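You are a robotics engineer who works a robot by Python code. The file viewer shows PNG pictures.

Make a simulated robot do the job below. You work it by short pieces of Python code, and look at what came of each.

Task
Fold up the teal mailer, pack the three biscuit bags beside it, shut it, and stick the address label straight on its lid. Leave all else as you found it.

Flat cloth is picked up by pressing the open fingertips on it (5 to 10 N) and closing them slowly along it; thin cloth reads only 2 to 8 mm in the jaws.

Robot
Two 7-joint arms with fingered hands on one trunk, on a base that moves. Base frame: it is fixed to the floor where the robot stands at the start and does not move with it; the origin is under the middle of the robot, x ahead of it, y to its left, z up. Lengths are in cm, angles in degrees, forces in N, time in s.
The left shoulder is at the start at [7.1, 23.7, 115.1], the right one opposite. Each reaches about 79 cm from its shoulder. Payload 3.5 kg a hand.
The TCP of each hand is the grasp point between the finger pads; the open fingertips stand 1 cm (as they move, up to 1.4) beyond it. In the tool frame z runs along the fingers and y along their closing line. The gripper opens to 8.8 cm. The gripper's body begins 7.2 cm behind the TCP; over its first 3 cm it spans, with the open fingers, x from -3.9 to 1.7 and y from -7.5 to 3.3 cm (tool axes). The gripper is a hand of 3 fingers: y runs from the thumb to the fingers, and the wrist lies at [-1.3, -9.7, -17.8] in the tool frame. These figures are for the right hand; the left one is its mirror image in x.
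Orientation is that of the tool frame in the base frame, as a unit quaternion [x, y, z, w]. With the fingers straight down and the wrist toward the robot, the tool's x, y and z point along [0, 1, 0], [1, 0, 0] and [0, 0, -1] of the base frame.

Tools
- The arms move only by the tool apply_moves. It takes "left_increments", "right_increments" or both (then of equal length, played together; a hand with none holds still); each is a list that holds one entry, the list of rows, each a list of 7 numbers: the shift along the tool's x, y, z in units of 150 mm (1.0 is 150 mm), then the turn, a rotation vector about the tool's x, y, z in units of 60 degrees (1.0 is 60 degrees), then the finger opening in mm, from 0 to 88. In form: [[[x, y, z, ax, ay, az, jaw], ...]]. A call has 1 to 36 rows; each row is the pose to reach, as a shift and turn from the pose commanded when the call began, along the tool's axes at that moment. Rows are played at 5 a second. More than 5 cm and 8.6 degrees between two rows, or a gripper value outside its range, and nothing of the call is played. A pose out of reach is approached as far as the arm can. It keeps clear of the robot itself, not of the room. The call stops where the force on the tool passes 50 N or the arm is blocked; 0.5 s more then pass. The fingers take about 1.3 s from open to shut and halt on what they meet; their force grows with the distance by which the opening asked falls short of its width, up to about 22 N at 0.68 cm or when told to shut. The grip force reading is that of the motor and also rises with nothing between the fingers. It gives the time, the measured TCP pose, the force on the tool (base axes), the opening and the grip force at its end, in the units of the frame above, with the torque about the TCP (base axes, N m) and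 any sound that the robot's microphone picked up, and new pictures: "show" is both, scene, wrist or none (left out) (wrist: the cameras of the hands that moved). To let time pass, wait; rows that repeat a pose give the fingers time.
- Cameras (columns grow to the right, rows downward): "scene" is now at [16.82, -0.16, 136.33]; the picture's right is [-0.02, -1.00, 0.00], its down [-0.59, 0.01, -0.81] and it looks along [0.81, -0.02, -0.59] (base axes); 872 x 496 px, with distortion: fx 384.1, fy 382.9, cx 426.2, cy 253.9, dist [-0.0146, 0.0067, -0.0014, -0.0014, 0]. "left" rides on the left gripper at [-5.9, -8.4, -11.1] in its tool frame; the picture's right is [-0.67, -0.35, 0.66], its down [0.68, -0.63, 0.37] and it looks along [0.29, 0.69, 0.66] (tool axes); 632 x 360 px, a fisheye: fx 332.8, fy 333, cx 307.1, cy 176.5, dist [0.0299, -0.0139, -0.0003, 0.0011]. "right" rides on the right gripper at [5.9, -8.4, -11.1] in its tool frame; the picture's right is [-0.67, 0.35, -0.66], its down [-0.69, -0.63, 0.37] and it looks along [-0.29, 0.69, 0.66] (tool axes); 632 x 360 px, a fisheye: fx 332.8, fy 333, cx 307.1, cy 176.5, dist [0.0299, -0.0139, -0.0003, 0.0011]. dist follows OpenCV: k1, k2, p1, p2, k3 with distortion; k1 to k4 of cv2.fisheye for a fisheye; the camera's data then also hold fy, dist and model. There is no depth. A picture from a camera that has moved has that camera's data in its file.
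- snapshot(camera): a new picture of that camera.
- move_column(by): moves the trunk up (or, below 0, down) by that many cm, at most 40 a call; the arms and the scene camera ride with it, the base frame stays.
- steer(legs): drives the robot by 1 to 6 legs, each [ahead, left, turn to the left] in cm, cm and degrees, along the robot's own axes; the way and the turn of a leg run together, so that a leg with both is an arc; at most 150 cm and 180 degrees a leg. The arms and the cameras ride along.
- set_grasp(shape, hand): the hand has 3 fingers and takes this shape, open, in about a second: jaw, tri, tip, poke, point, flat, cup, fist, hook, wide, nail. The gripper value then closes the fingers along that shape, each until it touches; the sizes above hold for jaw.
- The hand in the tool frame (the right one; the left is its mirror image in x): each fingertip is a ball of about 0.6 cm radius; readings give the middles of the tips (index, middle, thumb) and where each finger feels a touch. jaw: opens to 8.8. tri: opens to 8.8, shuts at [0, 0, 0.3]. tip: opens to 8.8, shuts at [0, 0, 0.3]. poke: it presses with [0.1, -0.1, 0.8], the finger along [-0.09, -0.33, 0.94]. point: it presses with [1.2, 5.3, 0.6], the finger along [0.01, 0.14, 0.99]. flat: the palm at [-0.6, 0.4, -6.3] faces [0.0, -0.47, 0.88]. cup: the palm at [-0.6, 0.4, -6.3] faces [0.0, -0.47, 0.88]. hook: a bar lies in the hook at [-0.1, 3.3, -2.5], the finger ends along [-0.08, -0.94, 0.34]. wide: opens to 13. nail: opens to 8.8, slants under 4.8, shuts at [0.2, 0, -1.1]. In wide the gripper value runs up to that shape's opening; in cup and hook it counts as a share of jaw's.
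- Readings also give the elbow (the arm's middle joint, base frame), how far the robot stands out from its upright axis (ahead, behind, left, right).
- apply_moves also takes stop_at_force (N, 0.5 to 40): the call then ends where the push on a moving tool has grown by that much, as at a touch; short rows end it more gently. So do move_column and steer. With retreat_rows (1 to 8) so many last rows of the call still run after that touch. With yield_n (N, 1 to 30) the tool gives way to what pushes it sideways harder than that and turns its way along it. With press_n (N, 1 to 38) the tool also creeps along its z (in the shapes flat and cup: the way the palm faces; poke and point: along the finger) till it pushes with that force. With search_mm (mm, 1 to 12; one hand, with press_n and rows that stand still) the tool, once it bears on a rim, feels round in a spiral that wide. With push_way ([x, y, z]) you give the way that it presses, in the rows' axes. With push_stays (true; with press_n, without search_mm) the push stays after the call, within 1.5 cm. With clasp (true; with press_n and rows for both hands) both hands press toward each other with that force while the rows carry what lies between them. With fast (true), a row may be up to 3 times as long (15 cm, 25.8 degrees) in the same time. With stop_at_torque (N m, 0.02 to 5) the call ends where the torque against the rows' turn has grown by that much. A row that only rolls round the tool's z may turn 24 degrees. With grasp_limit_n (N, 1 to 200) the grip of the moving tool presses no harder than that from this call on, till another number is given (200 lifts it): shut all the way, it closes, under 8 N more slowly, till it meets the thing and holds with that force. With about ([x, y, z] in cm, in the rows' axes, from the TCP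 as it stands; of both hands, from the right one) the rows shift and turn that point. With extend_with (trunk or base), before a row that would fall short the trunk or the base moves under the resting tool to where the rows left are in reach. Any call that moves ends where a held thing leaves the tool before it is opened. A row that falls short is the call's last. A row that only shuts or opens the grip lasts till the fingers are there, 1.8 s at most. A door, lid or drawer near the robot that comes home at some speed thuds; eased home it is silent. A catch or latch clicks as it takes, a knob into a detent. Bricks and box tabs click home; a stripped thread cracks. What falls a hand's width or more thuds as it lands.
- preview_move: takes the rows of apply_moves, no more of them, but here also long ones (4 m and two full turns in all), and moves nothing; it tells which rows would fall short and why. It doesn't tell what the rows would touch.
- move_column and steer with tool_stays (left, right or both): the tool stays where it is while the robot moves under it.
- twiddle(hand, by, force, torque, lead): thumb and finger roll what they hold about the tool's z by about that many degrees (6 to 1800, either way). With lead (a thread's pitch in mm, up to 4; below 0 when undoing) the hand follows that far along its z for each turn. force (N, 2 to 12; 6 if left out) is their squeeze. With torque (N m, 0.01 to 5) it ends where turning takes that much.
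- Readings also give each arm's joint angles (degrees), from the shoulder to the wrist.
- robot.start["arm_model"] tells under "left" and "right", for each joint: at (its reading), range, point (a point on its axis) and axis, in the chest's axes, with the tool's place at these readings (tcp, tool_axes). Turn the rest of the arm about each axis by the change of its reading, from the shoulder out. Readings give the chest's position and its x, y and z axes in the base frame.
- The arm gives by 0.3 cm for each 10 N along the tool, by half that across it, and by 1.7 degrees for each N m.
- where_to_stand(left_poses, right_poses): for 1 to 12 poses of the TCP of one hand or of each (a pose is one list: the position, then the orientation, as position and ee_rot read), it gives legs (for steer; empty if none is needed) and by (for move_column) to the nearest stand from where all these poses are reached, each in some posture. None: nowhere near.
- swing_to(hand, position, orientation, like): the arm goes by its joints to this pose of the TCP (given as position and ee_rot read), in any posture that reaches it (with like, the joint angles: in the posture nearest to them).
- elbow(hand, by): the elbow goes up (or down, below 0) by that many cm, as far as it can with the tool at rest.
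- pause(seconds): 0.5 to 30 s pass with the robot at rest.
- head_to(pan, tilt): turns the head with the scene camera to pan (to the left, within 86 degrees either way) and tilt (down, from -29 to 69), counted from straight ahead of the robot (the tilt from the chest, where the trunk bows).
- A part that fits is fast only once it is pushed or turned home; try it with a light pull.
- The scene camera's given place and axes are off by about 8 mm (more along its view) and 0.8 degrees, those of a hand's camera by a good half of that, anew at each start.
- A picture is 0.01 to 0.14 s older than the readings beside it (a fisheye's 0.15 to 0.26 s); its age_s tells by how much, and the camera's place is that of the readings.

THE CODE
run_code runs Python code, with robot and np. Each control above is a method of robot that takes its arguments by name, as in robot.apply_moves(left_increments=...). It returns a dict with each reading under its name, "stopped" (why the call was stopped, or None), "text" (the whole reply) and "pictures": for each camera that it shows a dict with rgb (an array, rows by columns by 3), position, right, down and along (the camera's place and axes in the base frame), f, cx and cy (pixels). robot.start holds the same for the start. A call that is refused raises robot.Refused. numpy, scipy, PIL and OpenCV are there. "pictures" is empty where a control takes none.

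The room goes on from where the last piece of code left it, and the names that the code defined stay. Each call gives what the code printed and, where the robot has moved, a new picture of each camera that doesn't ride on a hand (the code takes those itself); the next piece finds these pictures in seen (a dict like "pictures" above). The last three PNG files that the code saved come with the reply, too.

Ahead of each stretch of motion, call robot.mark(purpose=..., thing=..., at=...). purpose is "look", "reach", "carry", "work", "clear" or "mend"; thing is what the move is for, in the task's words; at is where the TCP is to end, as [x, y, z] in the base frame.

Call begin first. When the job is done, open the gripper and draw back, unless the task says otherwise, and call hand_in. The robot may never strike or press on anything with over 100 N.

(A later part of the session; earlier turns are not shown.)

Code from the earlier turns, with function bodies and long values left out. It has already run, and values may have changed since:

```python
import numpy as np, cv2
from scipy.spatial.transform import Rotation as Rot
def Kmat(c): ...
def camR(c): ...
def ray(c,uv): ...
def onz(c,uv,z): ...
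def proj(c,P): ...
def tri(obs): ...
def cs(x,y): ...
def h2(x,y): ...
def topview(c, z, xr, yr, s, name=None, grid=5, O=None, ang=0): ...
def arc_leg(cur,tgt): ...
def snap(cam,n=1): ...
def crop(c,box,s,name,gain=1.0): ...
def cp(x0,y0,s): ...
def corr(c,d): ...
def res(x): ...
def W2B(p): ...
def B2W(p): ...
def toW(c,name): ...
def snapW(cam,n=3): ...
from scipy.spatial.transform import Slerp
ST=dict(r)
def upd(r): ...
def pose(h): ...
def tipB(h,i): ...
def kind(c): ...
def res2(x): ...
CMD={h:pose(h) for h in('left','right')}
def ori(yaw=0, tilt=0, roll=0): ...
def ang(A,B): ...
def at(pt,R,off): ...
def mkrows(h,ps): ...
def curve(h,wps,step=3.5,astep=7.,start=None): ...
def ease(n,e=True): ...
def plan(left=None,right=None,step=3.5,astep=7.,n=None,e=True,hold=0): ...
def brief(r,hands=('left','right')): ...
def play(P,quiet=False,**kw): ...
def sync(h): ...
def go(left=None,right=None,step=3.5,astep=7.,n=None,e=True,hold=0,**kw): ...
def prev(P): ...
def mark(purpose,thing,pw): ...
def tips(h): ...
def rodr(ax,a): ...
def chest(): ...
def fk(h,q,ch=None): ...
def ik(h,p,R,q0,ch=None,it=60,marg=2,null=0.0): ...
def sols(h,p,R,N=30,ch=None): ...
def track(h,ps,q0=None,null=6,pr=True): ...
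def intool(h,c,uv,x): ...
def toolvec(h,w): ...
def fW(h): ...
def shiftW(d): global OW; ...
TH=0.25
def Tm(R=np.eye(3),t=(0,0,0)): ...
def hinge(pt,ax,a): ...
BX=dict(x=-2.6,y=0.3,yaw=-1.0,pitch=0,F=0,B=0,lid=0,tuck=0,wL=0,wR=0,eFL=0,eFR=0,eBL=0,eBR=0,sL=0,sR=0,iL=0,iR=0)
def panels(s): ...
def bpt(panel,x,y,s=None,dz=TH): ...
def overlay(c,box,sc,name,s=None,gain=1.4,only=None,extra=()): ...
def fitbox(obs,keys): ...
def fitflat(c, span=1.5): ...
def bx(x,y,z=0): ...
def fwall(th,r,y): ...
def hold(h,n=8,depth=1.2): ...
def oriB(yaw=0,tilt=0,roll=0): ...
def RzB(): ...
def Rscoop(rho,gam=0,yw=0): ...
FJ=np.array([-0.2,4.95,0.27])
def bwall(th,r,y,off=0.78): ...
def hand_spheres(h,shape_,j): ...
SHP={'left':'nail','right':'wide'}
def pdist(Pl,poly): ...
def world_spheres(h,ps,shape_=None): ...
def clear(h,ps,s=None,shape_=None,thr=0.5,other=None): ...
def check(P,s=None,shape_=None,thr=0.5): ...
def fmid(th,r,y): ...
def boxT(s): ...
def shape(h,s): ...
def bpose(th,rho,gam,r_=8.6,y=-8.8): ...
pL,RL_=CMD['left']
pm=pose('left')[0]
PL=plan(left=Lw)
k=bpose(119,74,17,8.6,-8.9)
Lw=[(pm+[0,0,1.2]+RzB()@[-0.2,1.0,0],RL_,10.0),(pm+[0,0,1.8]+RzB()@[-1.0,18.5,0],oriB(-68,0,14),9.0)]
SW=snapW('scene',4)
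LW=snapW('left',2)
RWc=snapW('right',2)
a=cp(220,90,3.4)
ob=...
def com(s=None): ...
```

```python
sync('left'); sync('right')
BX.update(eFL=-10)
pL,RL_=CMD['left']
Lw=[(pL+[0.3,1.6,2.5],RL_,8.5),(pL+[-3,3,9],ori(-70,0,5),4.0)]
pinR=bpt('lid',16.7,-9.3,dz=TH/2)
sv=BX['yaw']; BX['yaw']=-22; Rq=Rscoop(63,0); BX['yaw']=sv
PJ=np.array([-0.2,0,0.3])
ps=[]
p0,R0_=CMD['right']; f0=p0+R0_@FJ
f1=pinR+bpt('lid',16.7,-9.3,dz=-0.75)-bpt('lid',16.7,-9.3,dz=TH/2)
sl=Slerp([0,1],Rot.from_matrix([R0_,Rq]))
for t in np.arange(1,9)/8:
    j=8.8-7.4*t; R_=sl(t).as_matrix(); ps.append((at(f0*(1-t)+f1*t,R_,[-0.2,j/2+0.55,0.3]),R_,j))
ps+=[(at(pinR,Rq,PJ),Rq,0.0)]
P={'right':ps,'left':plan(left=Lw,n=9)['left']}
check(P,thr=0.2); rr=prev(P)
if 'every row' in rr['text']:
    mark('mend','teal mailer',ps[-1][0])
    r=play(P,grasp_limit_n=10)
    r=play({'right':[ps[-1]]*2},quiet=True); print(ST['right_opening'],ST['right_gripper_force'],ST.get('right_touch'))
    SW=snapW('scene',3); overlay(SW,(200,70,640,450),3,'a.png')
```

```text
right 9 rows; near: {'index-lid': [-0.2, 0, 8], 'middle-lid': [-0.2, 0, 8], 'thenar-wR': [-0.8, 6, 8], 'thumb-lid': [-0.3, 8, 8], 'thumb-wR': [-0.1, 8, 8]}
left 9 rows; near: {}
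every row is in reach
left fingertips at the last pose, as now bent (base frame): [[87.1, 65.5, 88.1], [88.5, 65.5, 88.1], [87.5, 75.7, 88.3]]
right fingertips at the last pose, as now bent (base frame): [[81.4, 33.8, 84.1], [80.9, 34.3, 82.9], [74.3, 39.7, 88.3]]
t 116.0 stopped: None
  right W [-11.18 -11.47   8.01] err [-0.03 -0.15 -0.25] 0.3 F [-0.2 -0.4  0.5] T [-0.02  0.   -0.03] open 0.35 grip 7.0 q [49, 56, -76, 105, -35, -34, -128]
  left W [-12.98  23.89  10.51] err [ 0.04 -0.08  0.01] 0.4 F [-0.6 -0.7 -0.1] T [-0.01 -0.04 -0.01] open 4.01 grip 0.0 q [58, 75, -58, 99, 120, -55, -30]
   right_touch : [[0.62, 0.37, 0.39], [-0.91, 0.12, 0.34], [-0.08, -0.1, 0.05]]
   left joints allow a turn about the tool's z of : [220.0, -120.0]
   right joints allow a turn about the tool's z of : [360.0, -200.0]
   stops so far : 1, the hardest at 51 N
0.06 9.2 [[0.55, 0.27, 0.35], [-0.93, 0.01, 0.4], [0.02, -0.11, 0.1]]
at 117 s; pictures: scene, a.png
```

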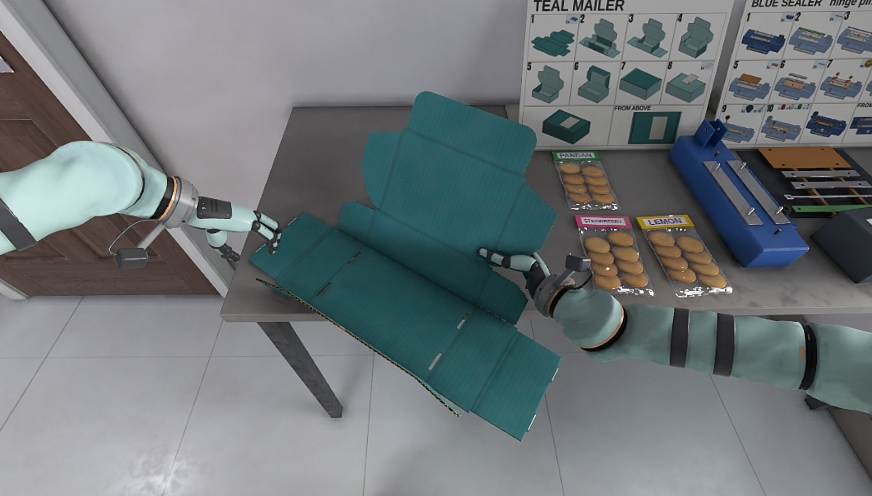

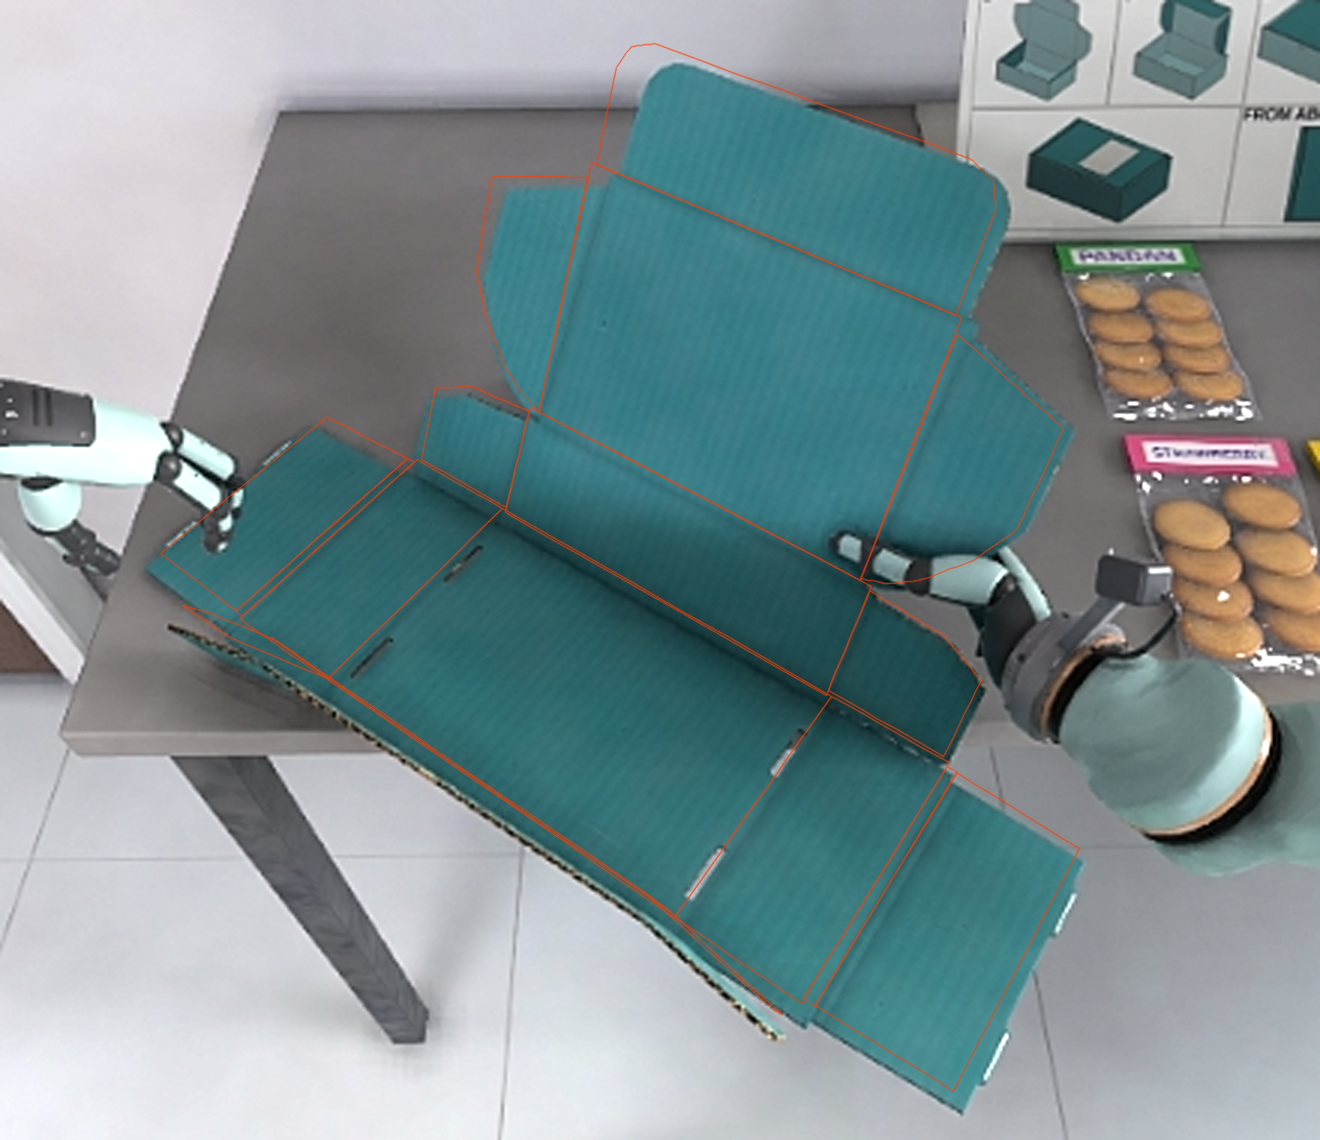

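```python
pb_=np.linalg.inv(boxT(BX))@np.r_[pinR,1]
Rw=[]
for t in (0.33,0.66,1.0):
    s=dict(BX); s['yaw']=-35.4+t*25.4
    piv=np.array([-2.4,12.0]); pw=(boxT(BX)@[*piv,0,1])[:2]+t*np.array([-0.6,-0.6])
    s['x'],s['y']=pw-Rot.from_euler('z',s['yaw'],degrees=True).as_matrix()[:2,:2]@piv
    sv=BX['yaw']; BX['yaw']=-22+t*17; R_=Rscoop(63,0); BX['yaw']=sv
    Rw.append((at((boxT(s)@pb_)[:3],R_,PJ),R_,0))
print(s['x'],s['y'],Rw[-1][0])
P=plan(right=Rw,step=1.6); rr=prev(P)
if 'every row' in rr['text']:
    mark('mend','teal mailer',Rw[-1][0])
    r=play(P); BX.update(x=s['x'],y=s['y'],yaw=s['yaw'])
    SW=snapW('scene',3); overlay(SW,(200,70,640,400),3.2,'a.png')
```

```text
-10.807038639787201 1.840946079621263 [-0.57910448 -9.70141529  8.25837219]
every row is in reach
right fingertips at the last pose, as now bent (base frame): [[89.1, 34.7, 86.1], [88.4, 35.1, 84.9], [87.9, 35.2, 86.2]]
t 119.0 stopped: None
  right W [-0.55 -9.85  8.03] err [ 0.03 -0.15 -0.23] 0.3 F [ 0.9 -0.4  0. ] T [-0.01  0.03  0.  ] open 0.02 grip 9.8 q [46, 32, -38, 64, -69, 30, -152]
   right_touch : [[0.6, 0.4, 0.37], [-0.86, 0.1, 0.26], [-0.01, -0.14, 0.19]]
   right joints allow a turn about the tool's z of : [70.0, -10.0]
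   stops so far : 1, the hardest at 51 N
at 119 s; pictures: scene, a.png
```

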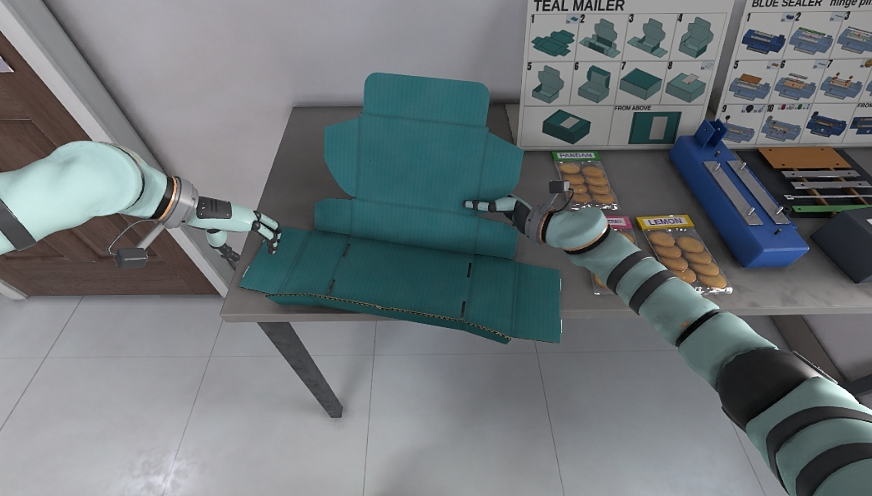

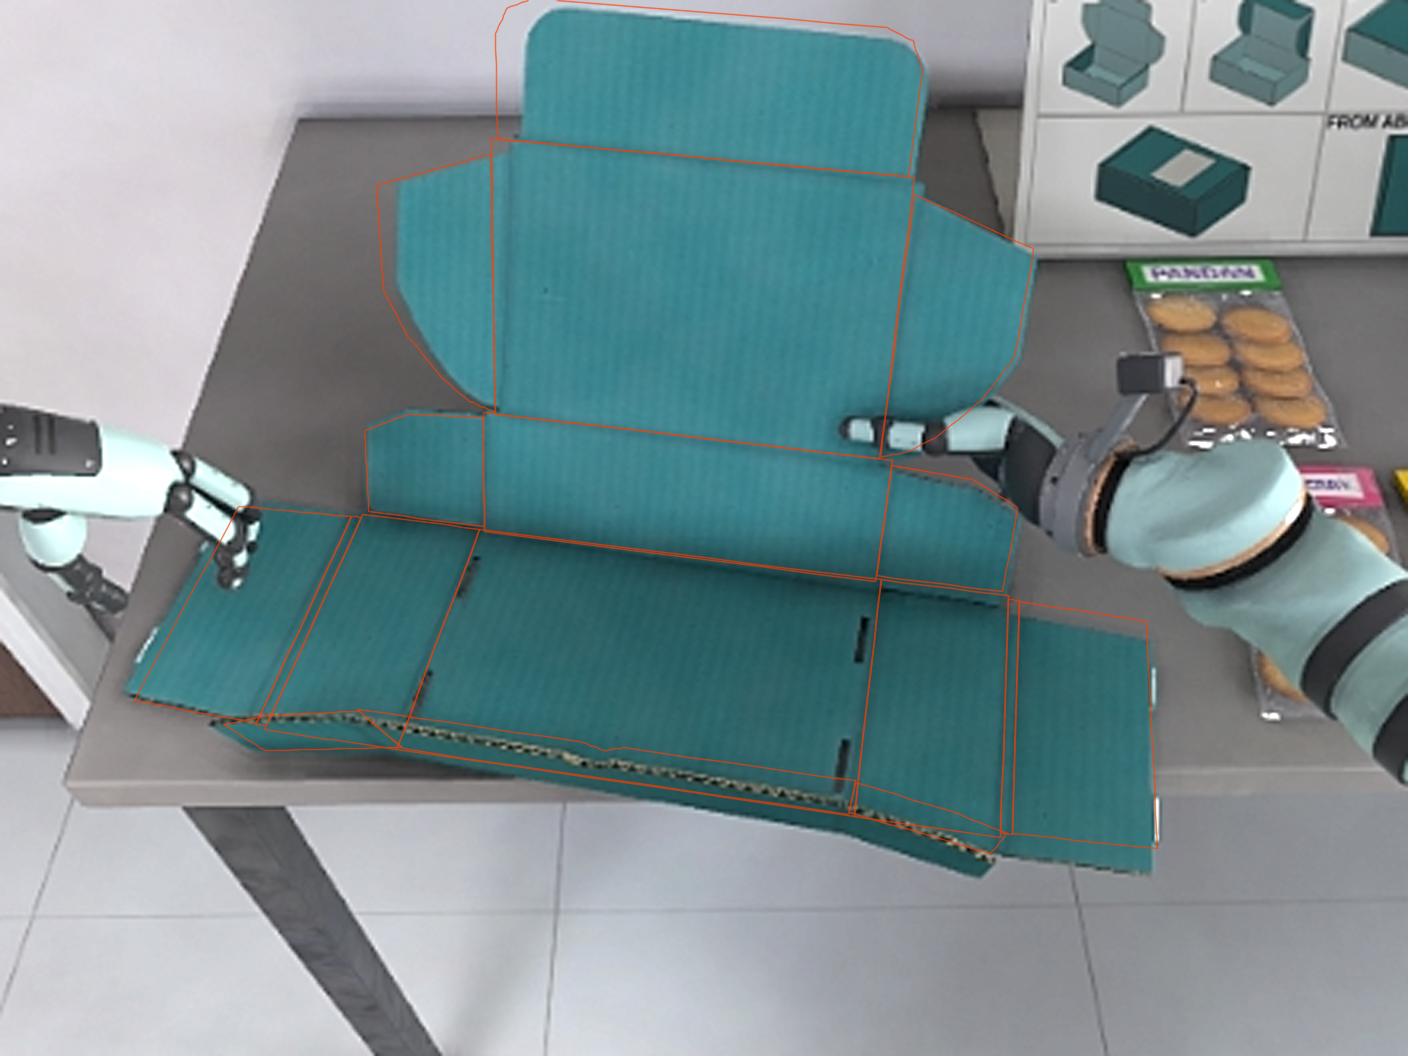

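```python
BX.update(x=-11.3,y=2.05,yaw=-11.7,B=58,lid=1)
sync('right'); p0,R0_=CMD['right']
Rh=oriB(82,0,-4)
rel=[(p0,R0_,3.5),(p0-R0_[:,2]*8.5,R0_,6)]
for sg in (1,-1):
    tot=Rot.from_matrix(R0_.T@Rh).as_rotvec(); an=np.linalg.norm(tot); axr=tot/an
    if sg<0: an=an-2*np.pi
    R1=R0_@rodr(axr,an*0.33); R2=R0_@rodr(axr,an*0.66)
    Rw=rel+[(bx(7,-22,14),R1,8),(bx(2,-14,14),R2,10),(bx(0,-5,10),Rh,13),(bx(0,-3.2,0.4),Rh,13)]
    P=plan(right=Rw,astep=8); print(sg,np.degrees(an),len(P['right'])); check(P); prev(P)
for q in sols('right',bx(0,-3.2,0.4),Rh,40): print(q.round(0),fk('right',q)[2][3].round(0))
```

```text
1 129.9509653457267 25
right 25 rows; near: {'index-lid': [0.5, 0, 0], 'thumb-lid': [-0.2, 0, 1], 'thumb-wR': [0.1, 0, 0], 'thenar-wR': [-0.4, 0, 2]}
right hand would fall short: row 8, 9, 10, 11, 12, 13, 14, 15, 16, 17, 18, 19, 20, 21, 22, 23, 24, 25 (row 8: joint 7 at its end (1 is at the shoulder); short by 0.4 cm and 2.0 degrees; another posture of the arm reaches the last pose; with extend_with the robot looks for a place from which the rows are in reach)
right fingertips at the last pose, as now bent (base frame): [[80.3, 47.8, 78.0], [81.4, 46.7, 78.1], [80.0, 46.4, 78.2]]
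-1 -230.04903465427327 38
right 38 rows; near: {'index-lid': [0.5, 0, 0], 'thumb-lid': [-0.2, 0, 1], 'thumb-wR': [0.1, 0, 0], 'thenar-wR': [-0.4, 0, 2]}
every row is in reach
right fingertips at the last pose, as now bent (base frame): [[80.3, 47.8, 78.0], [81.4, 46.7, 78.1], [80.0, 46.4, 78.2]]
[ 100.   27. -123.   80.  121.   -6.  -18.] [-27. -27.  39.]
[  52.   22.  -47.   80. -143.   69.  138.] [-35. -31.  18.]
[ 104.   24. -130.   80.   11.    4.   93.] [-27. -25.  40.]
[ 102.   25. -126.   80.  -39.    4.  139.] [-27. -26.  39.]
[ 108.   19. -139.   79. -103.  -10. -138.] [-27. -22.  42.]
[ 39. -18.   8.  79. 161. 102.  87.] [-43. -15.  13.]
[ 39.  -7.  -6.  79.  54. -98. -21.] [-42. -19.  12.]
[ 54.  23. -49.  80.  76. -67.  -3.] [-34. -32.  19.]
at 119 s; pictures: scene
```

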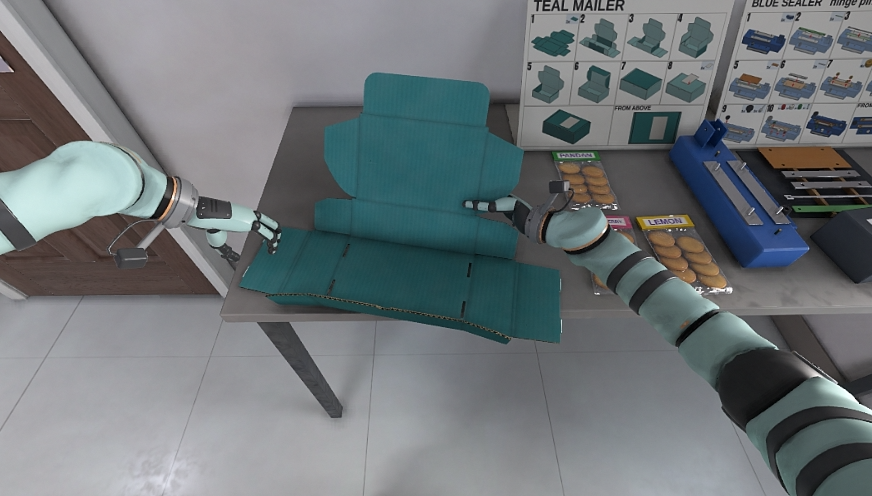

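```python
def swing_check(h,pa,Ra,pb_,Rb,like,qa=None,j=8.8):
    qa,e=ik(h,pa,Ra,ST[h+'_joint angles'] if qa is None else qa); qb,e2=ik(h,pb_,Rb,like); print(qa.round(0),round(e,2),qb.round(0),round(e2,2))
    ps=[]
    for t in np.linspace(0,1,15):
        p_,R_,P_,_=fk(h,qa*(1-t)+qb*t); ps.append((p_,R_,j))
    print(np.round([p_[0] for p_ in ps[::2]],0).tolist()); check({h:ps},thr=3); return qb
pa=bx(7,-23,13); pb_=bx(-1,-6,13)
qb=swing_check('right',pa,R0_,pb_,Rh,[54,23,-49,80,76,-67,-3])
```

```text
[  29.   55.  -30.   90.  -64.   33. -148.] 0.0 [ 61.  34. -44.  98.  89. -83.  13.] 0.0
[[-9.0, -22.0, 13.0], [-4.0, -21.0, 20.0], [0.0, -22.0, 23.0], [3.0, -21.0, 22.0], [3.0, -19.0, 19.0], [1.0, -14.0, 15.0], [-5.0, -8.0, 13.0], [-13.0, -4.0, 13.0]]
right 15 rows; near: {'index-wR': [-0.6, 2, 10], 'middle-wR': [-0.6, 2, 10], 'middle-lid': [-0.4, 7, 11], 'middle-tuck': [1.4, 7, 9], 'index-lid': [-0.7, 8, 10], 'index-tuck': [2.6, 8, 8], 'thumb-wR': [1.2, 9, 11]}
at 119 s; pictures: none, as the robot has not moved
```

```python
def touch_pose(h,R_,j,panel,x_,y_,s,ref=(0,0,0.3),press=0.0,parts=('index','middle','thumb')):
    T,G=panels(s); n,C,r_=hand_spheres(h,SHP[h],j); m=np.array([k in parts for k in n])
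    def f(off):
        p_=at((T[panel]@[x_,y_,-off,1])[:3],R_,ref); L=(p_+C[m]@R_.T-T[panel][:3,3])@T[panel][:3,:3]
        return p_,(pdist(L,G[panel])-r_[m]).min()
    off=5.
    while f(off)[1]>0 and off>0: off-=0.05
    return f(off-press)[0],R_,j
def flex(e): return 0.7*np.interp(e,[0,15,30,60,90,180],[0,25,22,10,0,-18])
def ear_path(h,ear,R_,eps,hh=4.8,rr_=5.0,w0=None,fl=1.0):
    g=1 if ear[2]=='L' else -1; w=ear[1]; sx=-1 if w=='F' else 1; out=[];S=[]
    for e in eps:
        s=dict(BX); s[ear]=e; s[w]=(BX[w] if w0 is None else w0)+fl*flex(max(e,0))
        Re=R_(e) if callable(R_) else R_
        out.append(touch_pose(h,Re,0.,ear,sx*(7.65+hh),g*(11.7+rr_),s)); S.append(s)
    return out,S
Re=oriB(-75,35)
eps=[-22,0,20,45,70,95,120,140,158]
FLp,FLs=ear_path('left','eFL',Re,eps)
for e,p_,s in zip(eps,FLp,FLs): print(e,(np.linalg.inv(boxT(BX))@np.r_[p_[0],1])[:3].round(1),{k:d for k,d in clear('left',p_,s,thr=0.6).items() if k[1]!='eFL' or k[0] not in('index','middle','thumb')})
D=np.array([7.,0,0])
tot=Rot.from_matrix(R0_.T@Rh).as_rotvec(); an=np.linalg.norm(tot); axr=tot/an; an-=2*np.pi
print(axr)
Rw=[(p0,R0_,3.5),(p0-R0_[:,2]*8.5,R0_@rodr(axr,an*0.03),5),(bx(3,-22,14),R0_@rodr(axr,an*0.3),6),(bx(-3,-15,15),R0_@rodr(axr,an*0.65),9),(bx(0,-4,11.5)-D,Rh,13)]
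Lw=[(FLp[0][0]-D+[-0.5,1.5,4],oriB(-70,22),1.5),(FLp[0][0]-D+[-0.7,0,0],Re,0)]
P=plan(right=Rw,left=Lw,astep=8.3); check(P); rr=prev(P)
```

```text
-22 [-12.7  15.7   3.9] {}
0 [-11.2  16.9   4.4] {}
20 [-7.6 17.2  5.2] {}
45 [-5.8 16.7  5.3] {}
70 [-4.5 14.9  5.9] {}
95 [-4.2 12.7  6.4] {}
120 [-4.6 10.5  6.6] {}
140 [-5.7  8.8  6.4] {}
158 [-7.1  7.6  5.9] {}
[ 0.29656568 -0.72904698 -0.61687867]
left 33 rows; near: {}
right 33 rows; near: {'thumb-lid': [-0.1, 0, 0], 'thumb-wR': [0.1, 0, 0], 'thenar-wR': [-0.4, 0, 2]}
every row is in reach
left fingertips at the last pose, as now bent (base frame): [[70.7, 69.8, 83.0], [72.1, 69.4, 83.0], [72.4, 73.8, 80.2]]
right fingertips at the last pose, as now bent (base frame): [[73.3, 49.3, 89.1], [74.4, 48.2, 89.2], [73.0, 48.0, 89.3]]
at 119 s; pictures: scene
```

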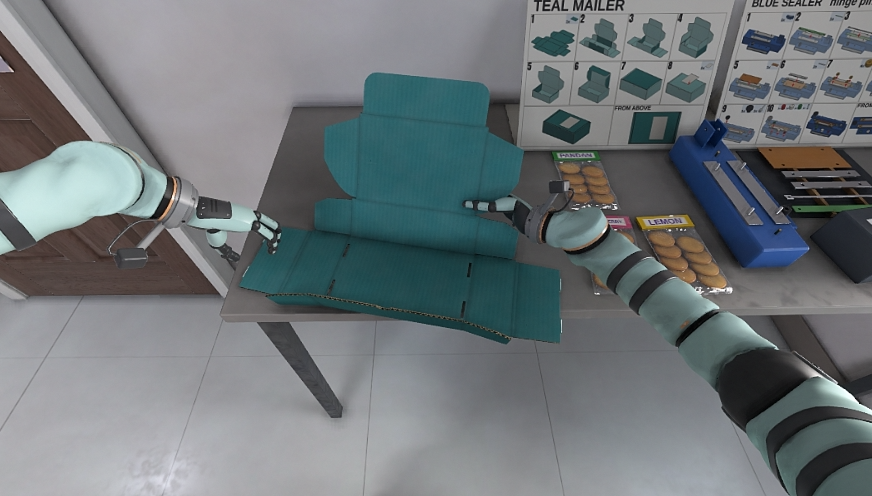

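```python
mark('reach','teal mailer',bx(0,-4,11.5))
r=play(P,grasp_limit_n=200)
r=robot.steer(legs=[[7,0,0]]); upd(r)
for h in CMD: sync(h)
brief(r); print(B2W(ST['robot x, y, heading'][:2]+[78]),ST['robot x, y, heading'][2])
SW=snapW('scene',3); overlay(SW,(200,70,640,420),3.2,'a.png'); LW=snapW('left',2); overlay(LW,(0,0,632,360),2.2,'b.png',gain=1.2); RWc=snapW('right',2); overlay(RWc,(0,0,632,360),2.2,'c.png',gain=1.4)
```

```text
t 126.7 stopped: None
  left W [-28.08  19.89   3.88] err [ 0.21 -0.1  -0.07] 0.3 F [0.3 0.  0.6] T [-0.    0.01 -0.04] open 0.0 grip 22.0 q [10, 62, -25, 102, 152, -68, -76]
  right W [-19.17  -1.62  11.57] err [-0.06  0.25  0.07] 0.2 F [-0.1 -0.3 -0.4] T [ 0.02  0.01 -0.01] open 12.99 grip 0.0 q [51, 27, -39, 109, 82, -95, 23]
   left joints allow a turn about the tool's z of : [190.0, -100.0]
   right joints allow a turn about the tool's z of : [100.0, -260.0]
   stops so far : 1, the hardest at 51 N
t 128.3 stopped: None
  left W [-21.24  19.98   3.96] err [0. 0. 0.] 0.0 F [-0.8 -0.5 -0.3] T [0. 0. 0.] open 0.0 grip 21.8 q [10, 62, -25, 102, 152, -68, -76]
  right W [-12.09  -1.77  11.59] err [0. 0. 0.] 0.0 F [-0.1 -0.7  0.4] T [ 0.02  0.03 -0.02] open 12.99 grip 0.1 q [51, 27, -39, 109, 82, -95, 23]
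   stops so far : 1, the hardest at 51 N
[-5.70881008e+01 -2.18661678e+00  5.00000000e-02] -19.8
at 128 s; pictures: scene, a.png, b.png, c.png
```

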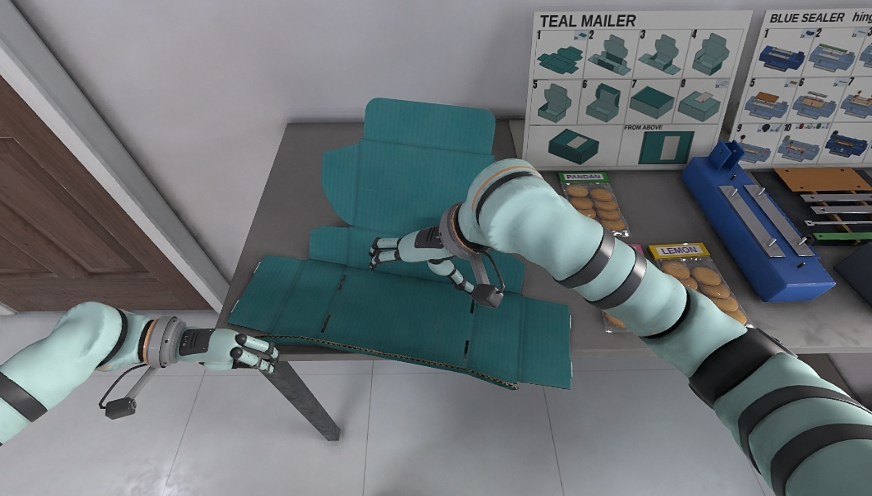

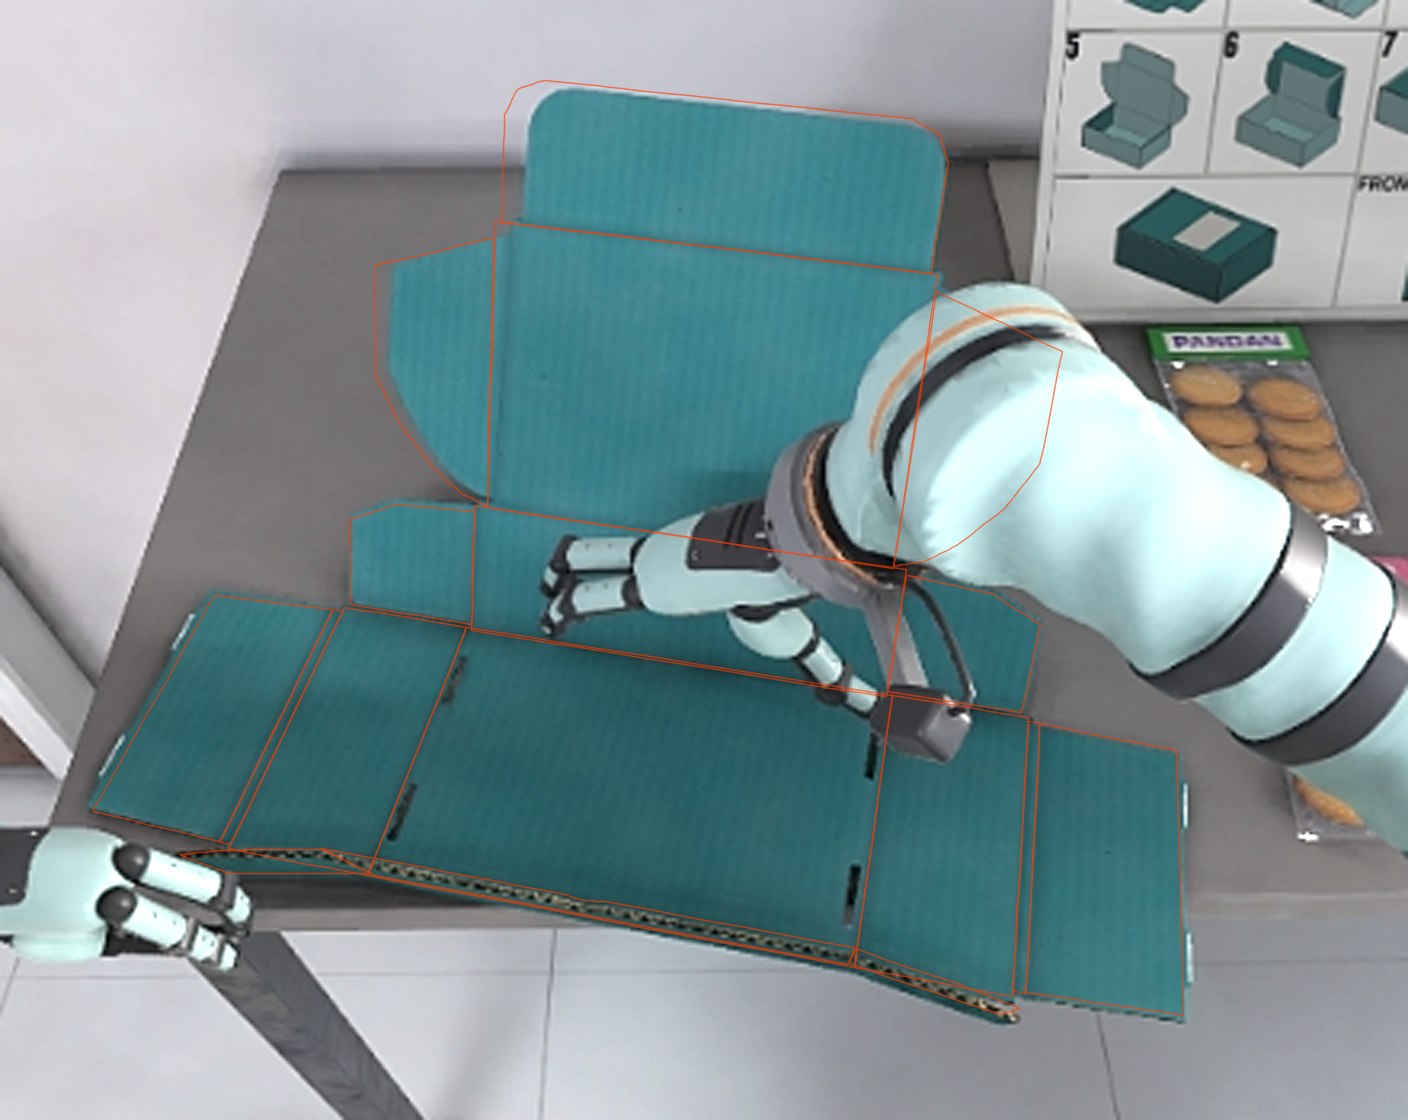

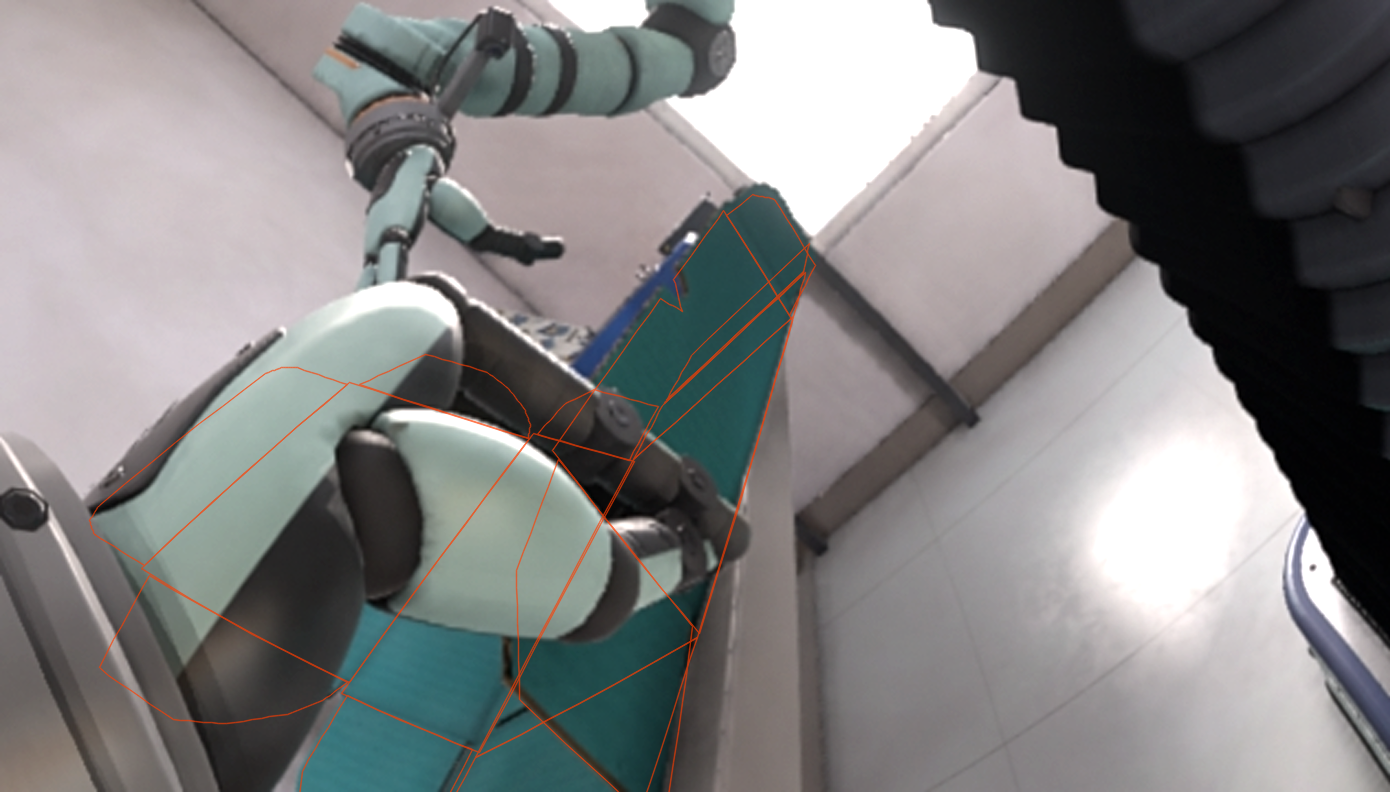

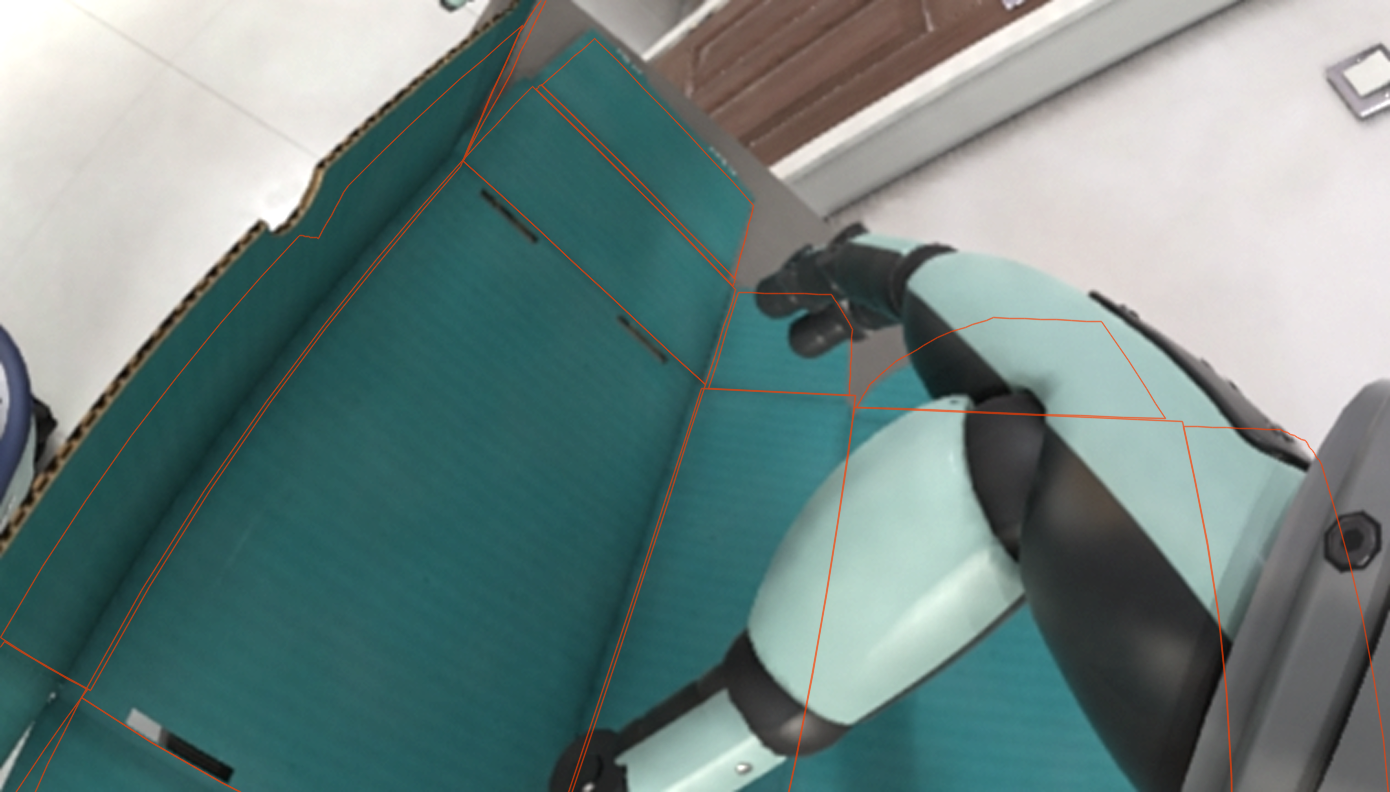

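```python
BX.update(F=71.5,B=55,lid=0,eFL=-10,eFR=-8)
Rh=oriB(78,0,-4)
eps=[0,20,45,70,95,120,140,156]
FLp,FLs=ear_path('left','eFL',Re,eps); FLp=[(a_,b_,0.3) for a_,b_,_ in FLp]
P=plan(left=FLp,step=1.6,hold=1); rr=prev(P)
if 'every row' in rr['text']:
    mark('work','teal mailer',bx(-1,-3.4,-0.4))
    r=go(right=[(bx(-1,-3.4,0.4),Rh,13)],step=3,quiet=True)
    hold('right',16)
    mark('work','teal mailer',FLp[-1][0])
    r=go(left=FLp,step=1.6,hold=2)
    s=FLs[-1]
    SW=snapW('scene',3); overlay(SW,(200,200,520,420),4.4,'a.png',s); RWc=snapW('right',2); overlay(RWc,(0,0,632,360),2.2,'c.png',s,gain=1.4)
```

```text
every row is in reach
left fingertips at the last pose, as now bent (base frame): [[79.1, 59.7, 83.6], [80.4, 59.2, 83.8], [79.8, 59.5, 83.9]]
t 131.8 stopped: None
  right W [-13.05  -1.14  -0.39] err [-0.05 -0.19 -0.18] 0.6 F [-1.2 -2.6 15.3] T [ 0.32 -0.13 -0.02] open 13.0 grip 0.0 q [38, 22, -44, 100, 62, -78, 10]
   left_mean force : [0.02, 0.24, 0.1]
   right_mean force : [-1.23, -1.23, 10.1]
   right_still pressing with : 16
   right_touch : [[0.52, 7.1, -0.82], [-0.51, 7.59, -0.64], [0.02, -7.06, -0.89]]
   right joints allow a turn about the tool's z of : [70.0, -240.0]
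   stops so far : 1, the hardest at 51 N
[[-10.74   5.53   0.96]
 [ -9.45   5.13   1.  ]
 [-15.99  -7.59   0.91]]
t 135.4 stopped: None
  left W [-16.99  10.94   5.91] err [-0.15 -0.16 -0.11] 0.1 F [-0.4 -0.8  0.1] T [ 0.04 -0.04  0.02] open 0.37 grip 0.1 q [22, 51, -29, 103, 136, -62, -62]
   left_mean force : [-1.11, 0.09, 0.6]
   left_touch : [None, [1.53, 2.04, -0.34], None]
   right_mean force : [1.41, -2.27, 14.67]
   right_still pressing with : 16
   right_touch : [[0.53, 7.07, -0.64], [-0.6, 7.54, -0.54], [-0.02, -7.1, -0.89]]
   left joints allow a turn about the tool's z of : [200.0, -40.0]
   stops so far : 1, the hardest at 51 N
at 135 s; pictures: scene, a.png, c.png
```

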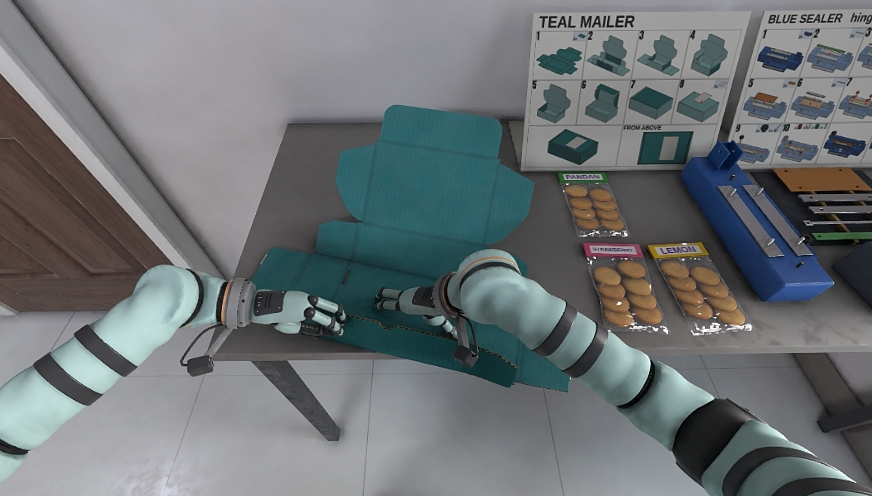

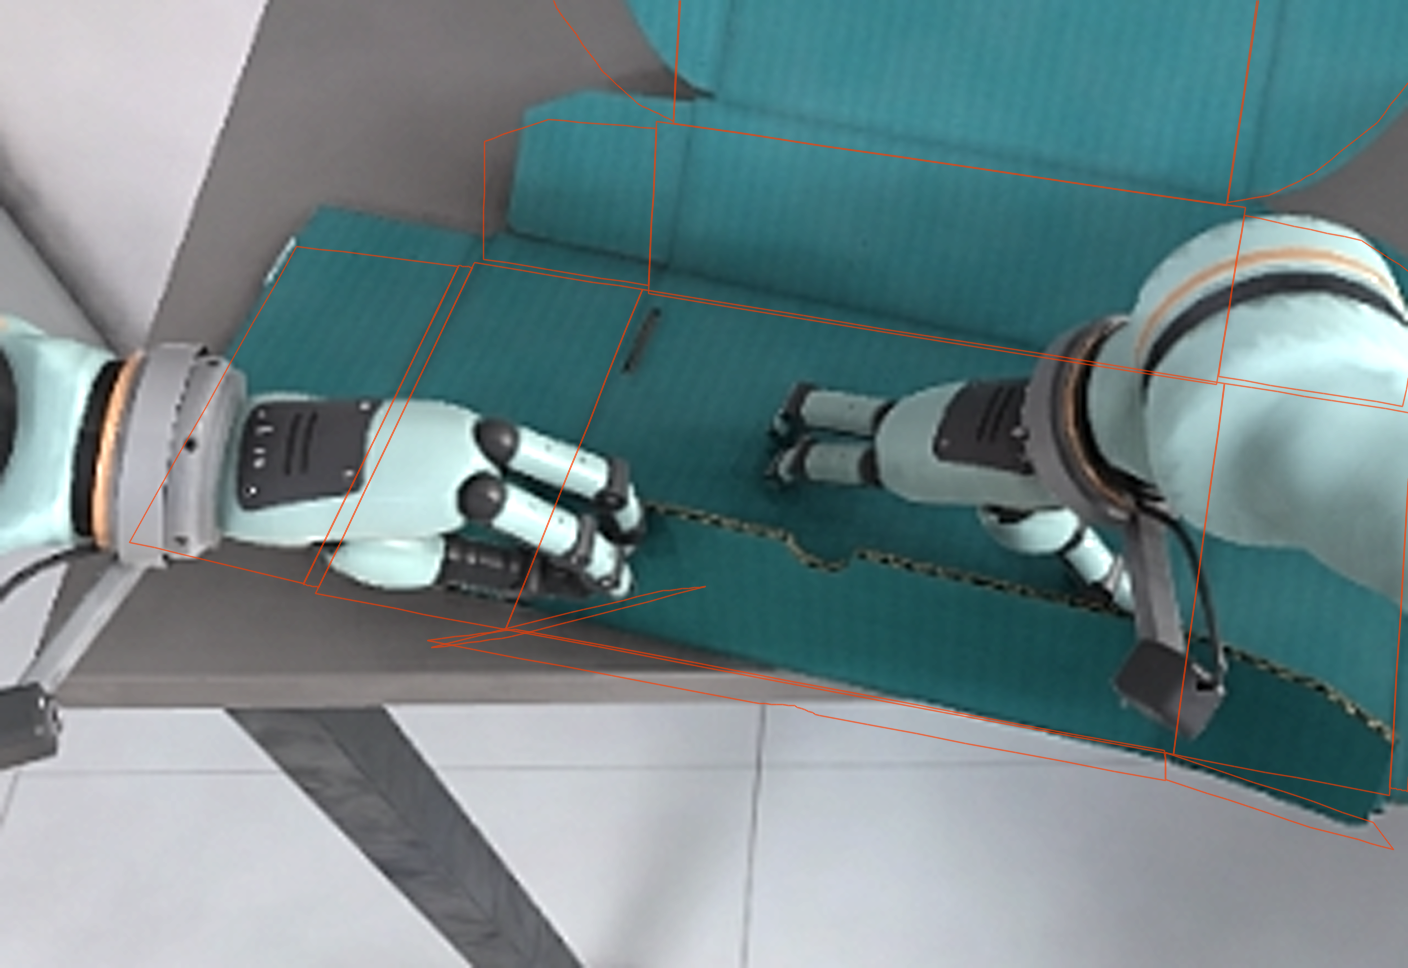

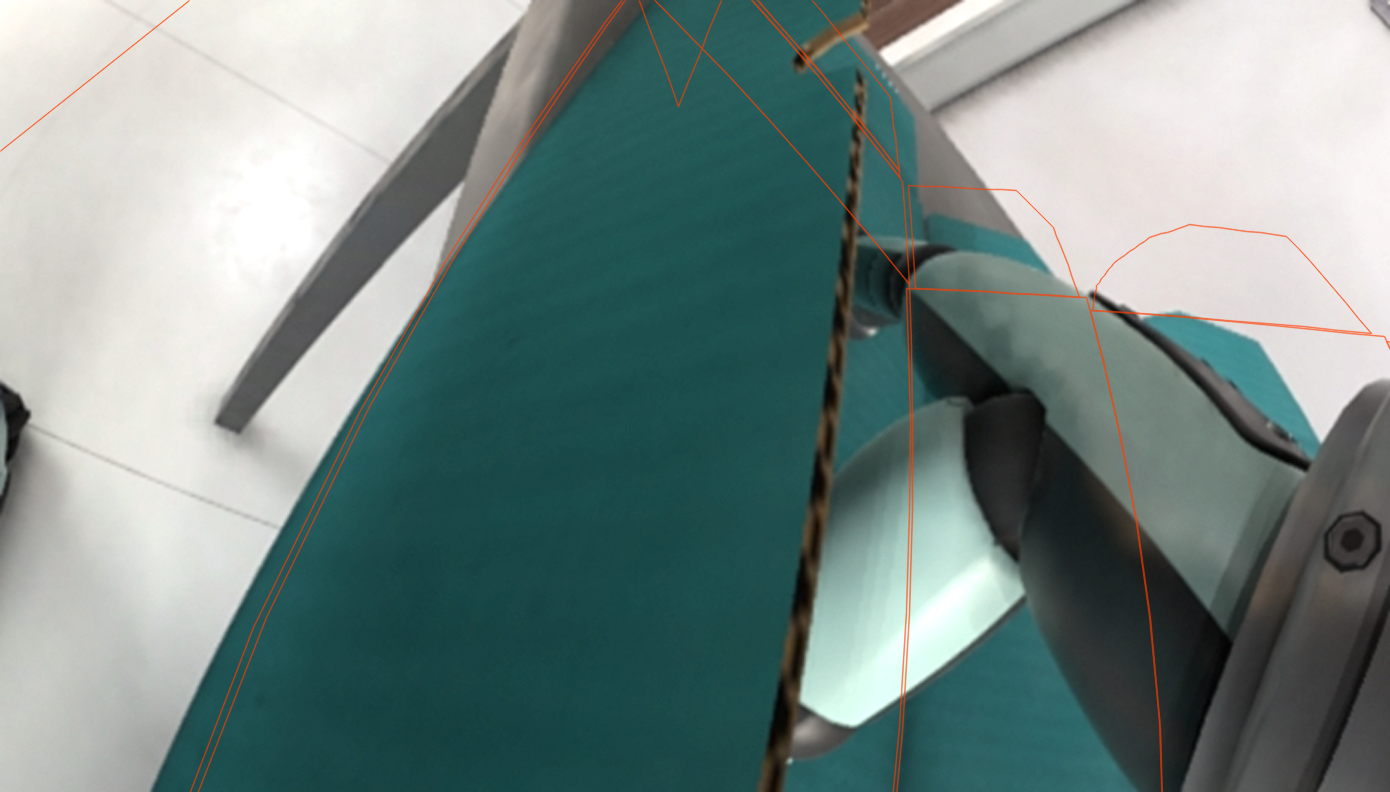

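```python
a=cp(200,200,4.4)
BX['F']=100
ob=[(SW,a(320,206),'iL',7.05,27),(SW,a(657,311),'base',5.6,11.4),(SW,a(627,371),'base',2.5,11.4),(SW,a(713,97),'lid',15,11),(SW,a(525,108),'eBL',13.1,18.9),(SW,a(510,230),'eBL',8,18.9),(SW,a(1246,203),'lid',15,-11),(SW,a(822,568),'F',-13.9,0),(SW,(567,392),'iR',-7.05,-27),(SW,(339,152),'wL',27.1,17.3),(SW,(533,182),'wR',27.1,-17.3)]
fitbox(ob,['x','y','yaw','B','F'])
print(ST['left_fingertips'],[ (np.linalg.inv(boxT(BX))@np.r_[t,1])[:3].round(1) for t in tips('left')],[ (np.linalg.inv(boxT(BX))@np.r_[t,1])[:3].round(1) for t in tips('right')])
BX['F']=72
def toB(p_): return (np.linalg.inv(boxT(BX))@np.r_[p_,1])[:3]
```

```text
{'x': np.float64(-10.8), 'y': np.float64(1.93), 'yaw': np.float64(-14.72), 'B': np.float64(40.88), 'F': np.float64(99.92)} res [ 1.2  1.4 -0.2  0.1  0.2  0.5 -0.1  0.9  0.4  0.9 -0.6  0.3 -0.3 -0.4
 -0.6 -0.2 -1.1 -0.5  1.  -1.5  0.7 -0.5]
[[-0.5, 0.69, 0.29], [0.88, 0.69, 0.26], [0.05, -0.86, 0.22]] [array([-8.5,  6.3,  6.1]), array([-7.2,  6.7,  6.1]), array([-8.4,  7.7,  5.2])] [array([-0.6,  3.7,  0.9]), array([0.7, 3.5, 1. ]), array([ -2.5, -10.3,   0.9])]
at 135 s; pictures: none, as the robot has not moved
```

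```python
overlay(SW,(200,70,640,420),3.2,'a.png',dict(BX,F=100))
def flex(e): return np.interp(e,[0,15,30,60,90,180],[0,13,11,4,0,-9])
def ear_path(h,ear,keys,w0=None,fl=1.0,j=0.3):
    g=1 if ear[2]=='L' else -1; w=ear[1]; sx=-1 if w=='F' else 1; out=[];S=[]
    for e,hh,rr_,R_ in keys:
        s=dict(BX); s[ear]=e; s[w]=(BX[w] if w0 is None else w0)+fl*flex(max(e,0))
        out.append(touch_pose(h,R_,j,ear,sx*(7.65+hh),g*(11.7+rr_),s)); S.append(s)
    return out,S
keys=[(-24,2.3,6.0,oriB(-50,30)),(0,2.2,6.0,oriB(-50,30)),(22,2.2,6.0,oriB(-52,30)),(48,2.2,5.9,oriB(-58,30))]
FLp,FLs=ear_path('left','eFL',keys)
for k,p_,s in zip(keys,FLp,FLs): print(k[0],toB(p_[0]).round(1),clear('left',p_,s,thr=0.5))
Lw=[(bx(-11.6,8.5,5.2),oriB(-70,33)),(bx(-13.4,14,3.4),oriB(-58,31)),FLp[0]]+FLp[1:]
P=plan(left=Lw,step=1.8); prev(P)
```

```text
-24 [-13.8  15.9   0.9] {('middle', 'eFL'): -0.0}
0 [-12.   17.8   1.3] {('middle', 'eFL'): -0.0, ('thumb', 'table'): 0.2}
22 [-8.1 18.3  2.6] {('middle', 'eFL'): -0.0}
48 [-5.4 17.5  3.1] {('middle', 'eFL'): 0.0}
every row is in reach
left fingertips at the last pose, as now bent (base frame): [[87.1, 65.9, 81.0], [88.5, 65.9, 81.0], [87.6, 67.2, 80.4]]
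at 135 s; pictures: scene, a.png
```

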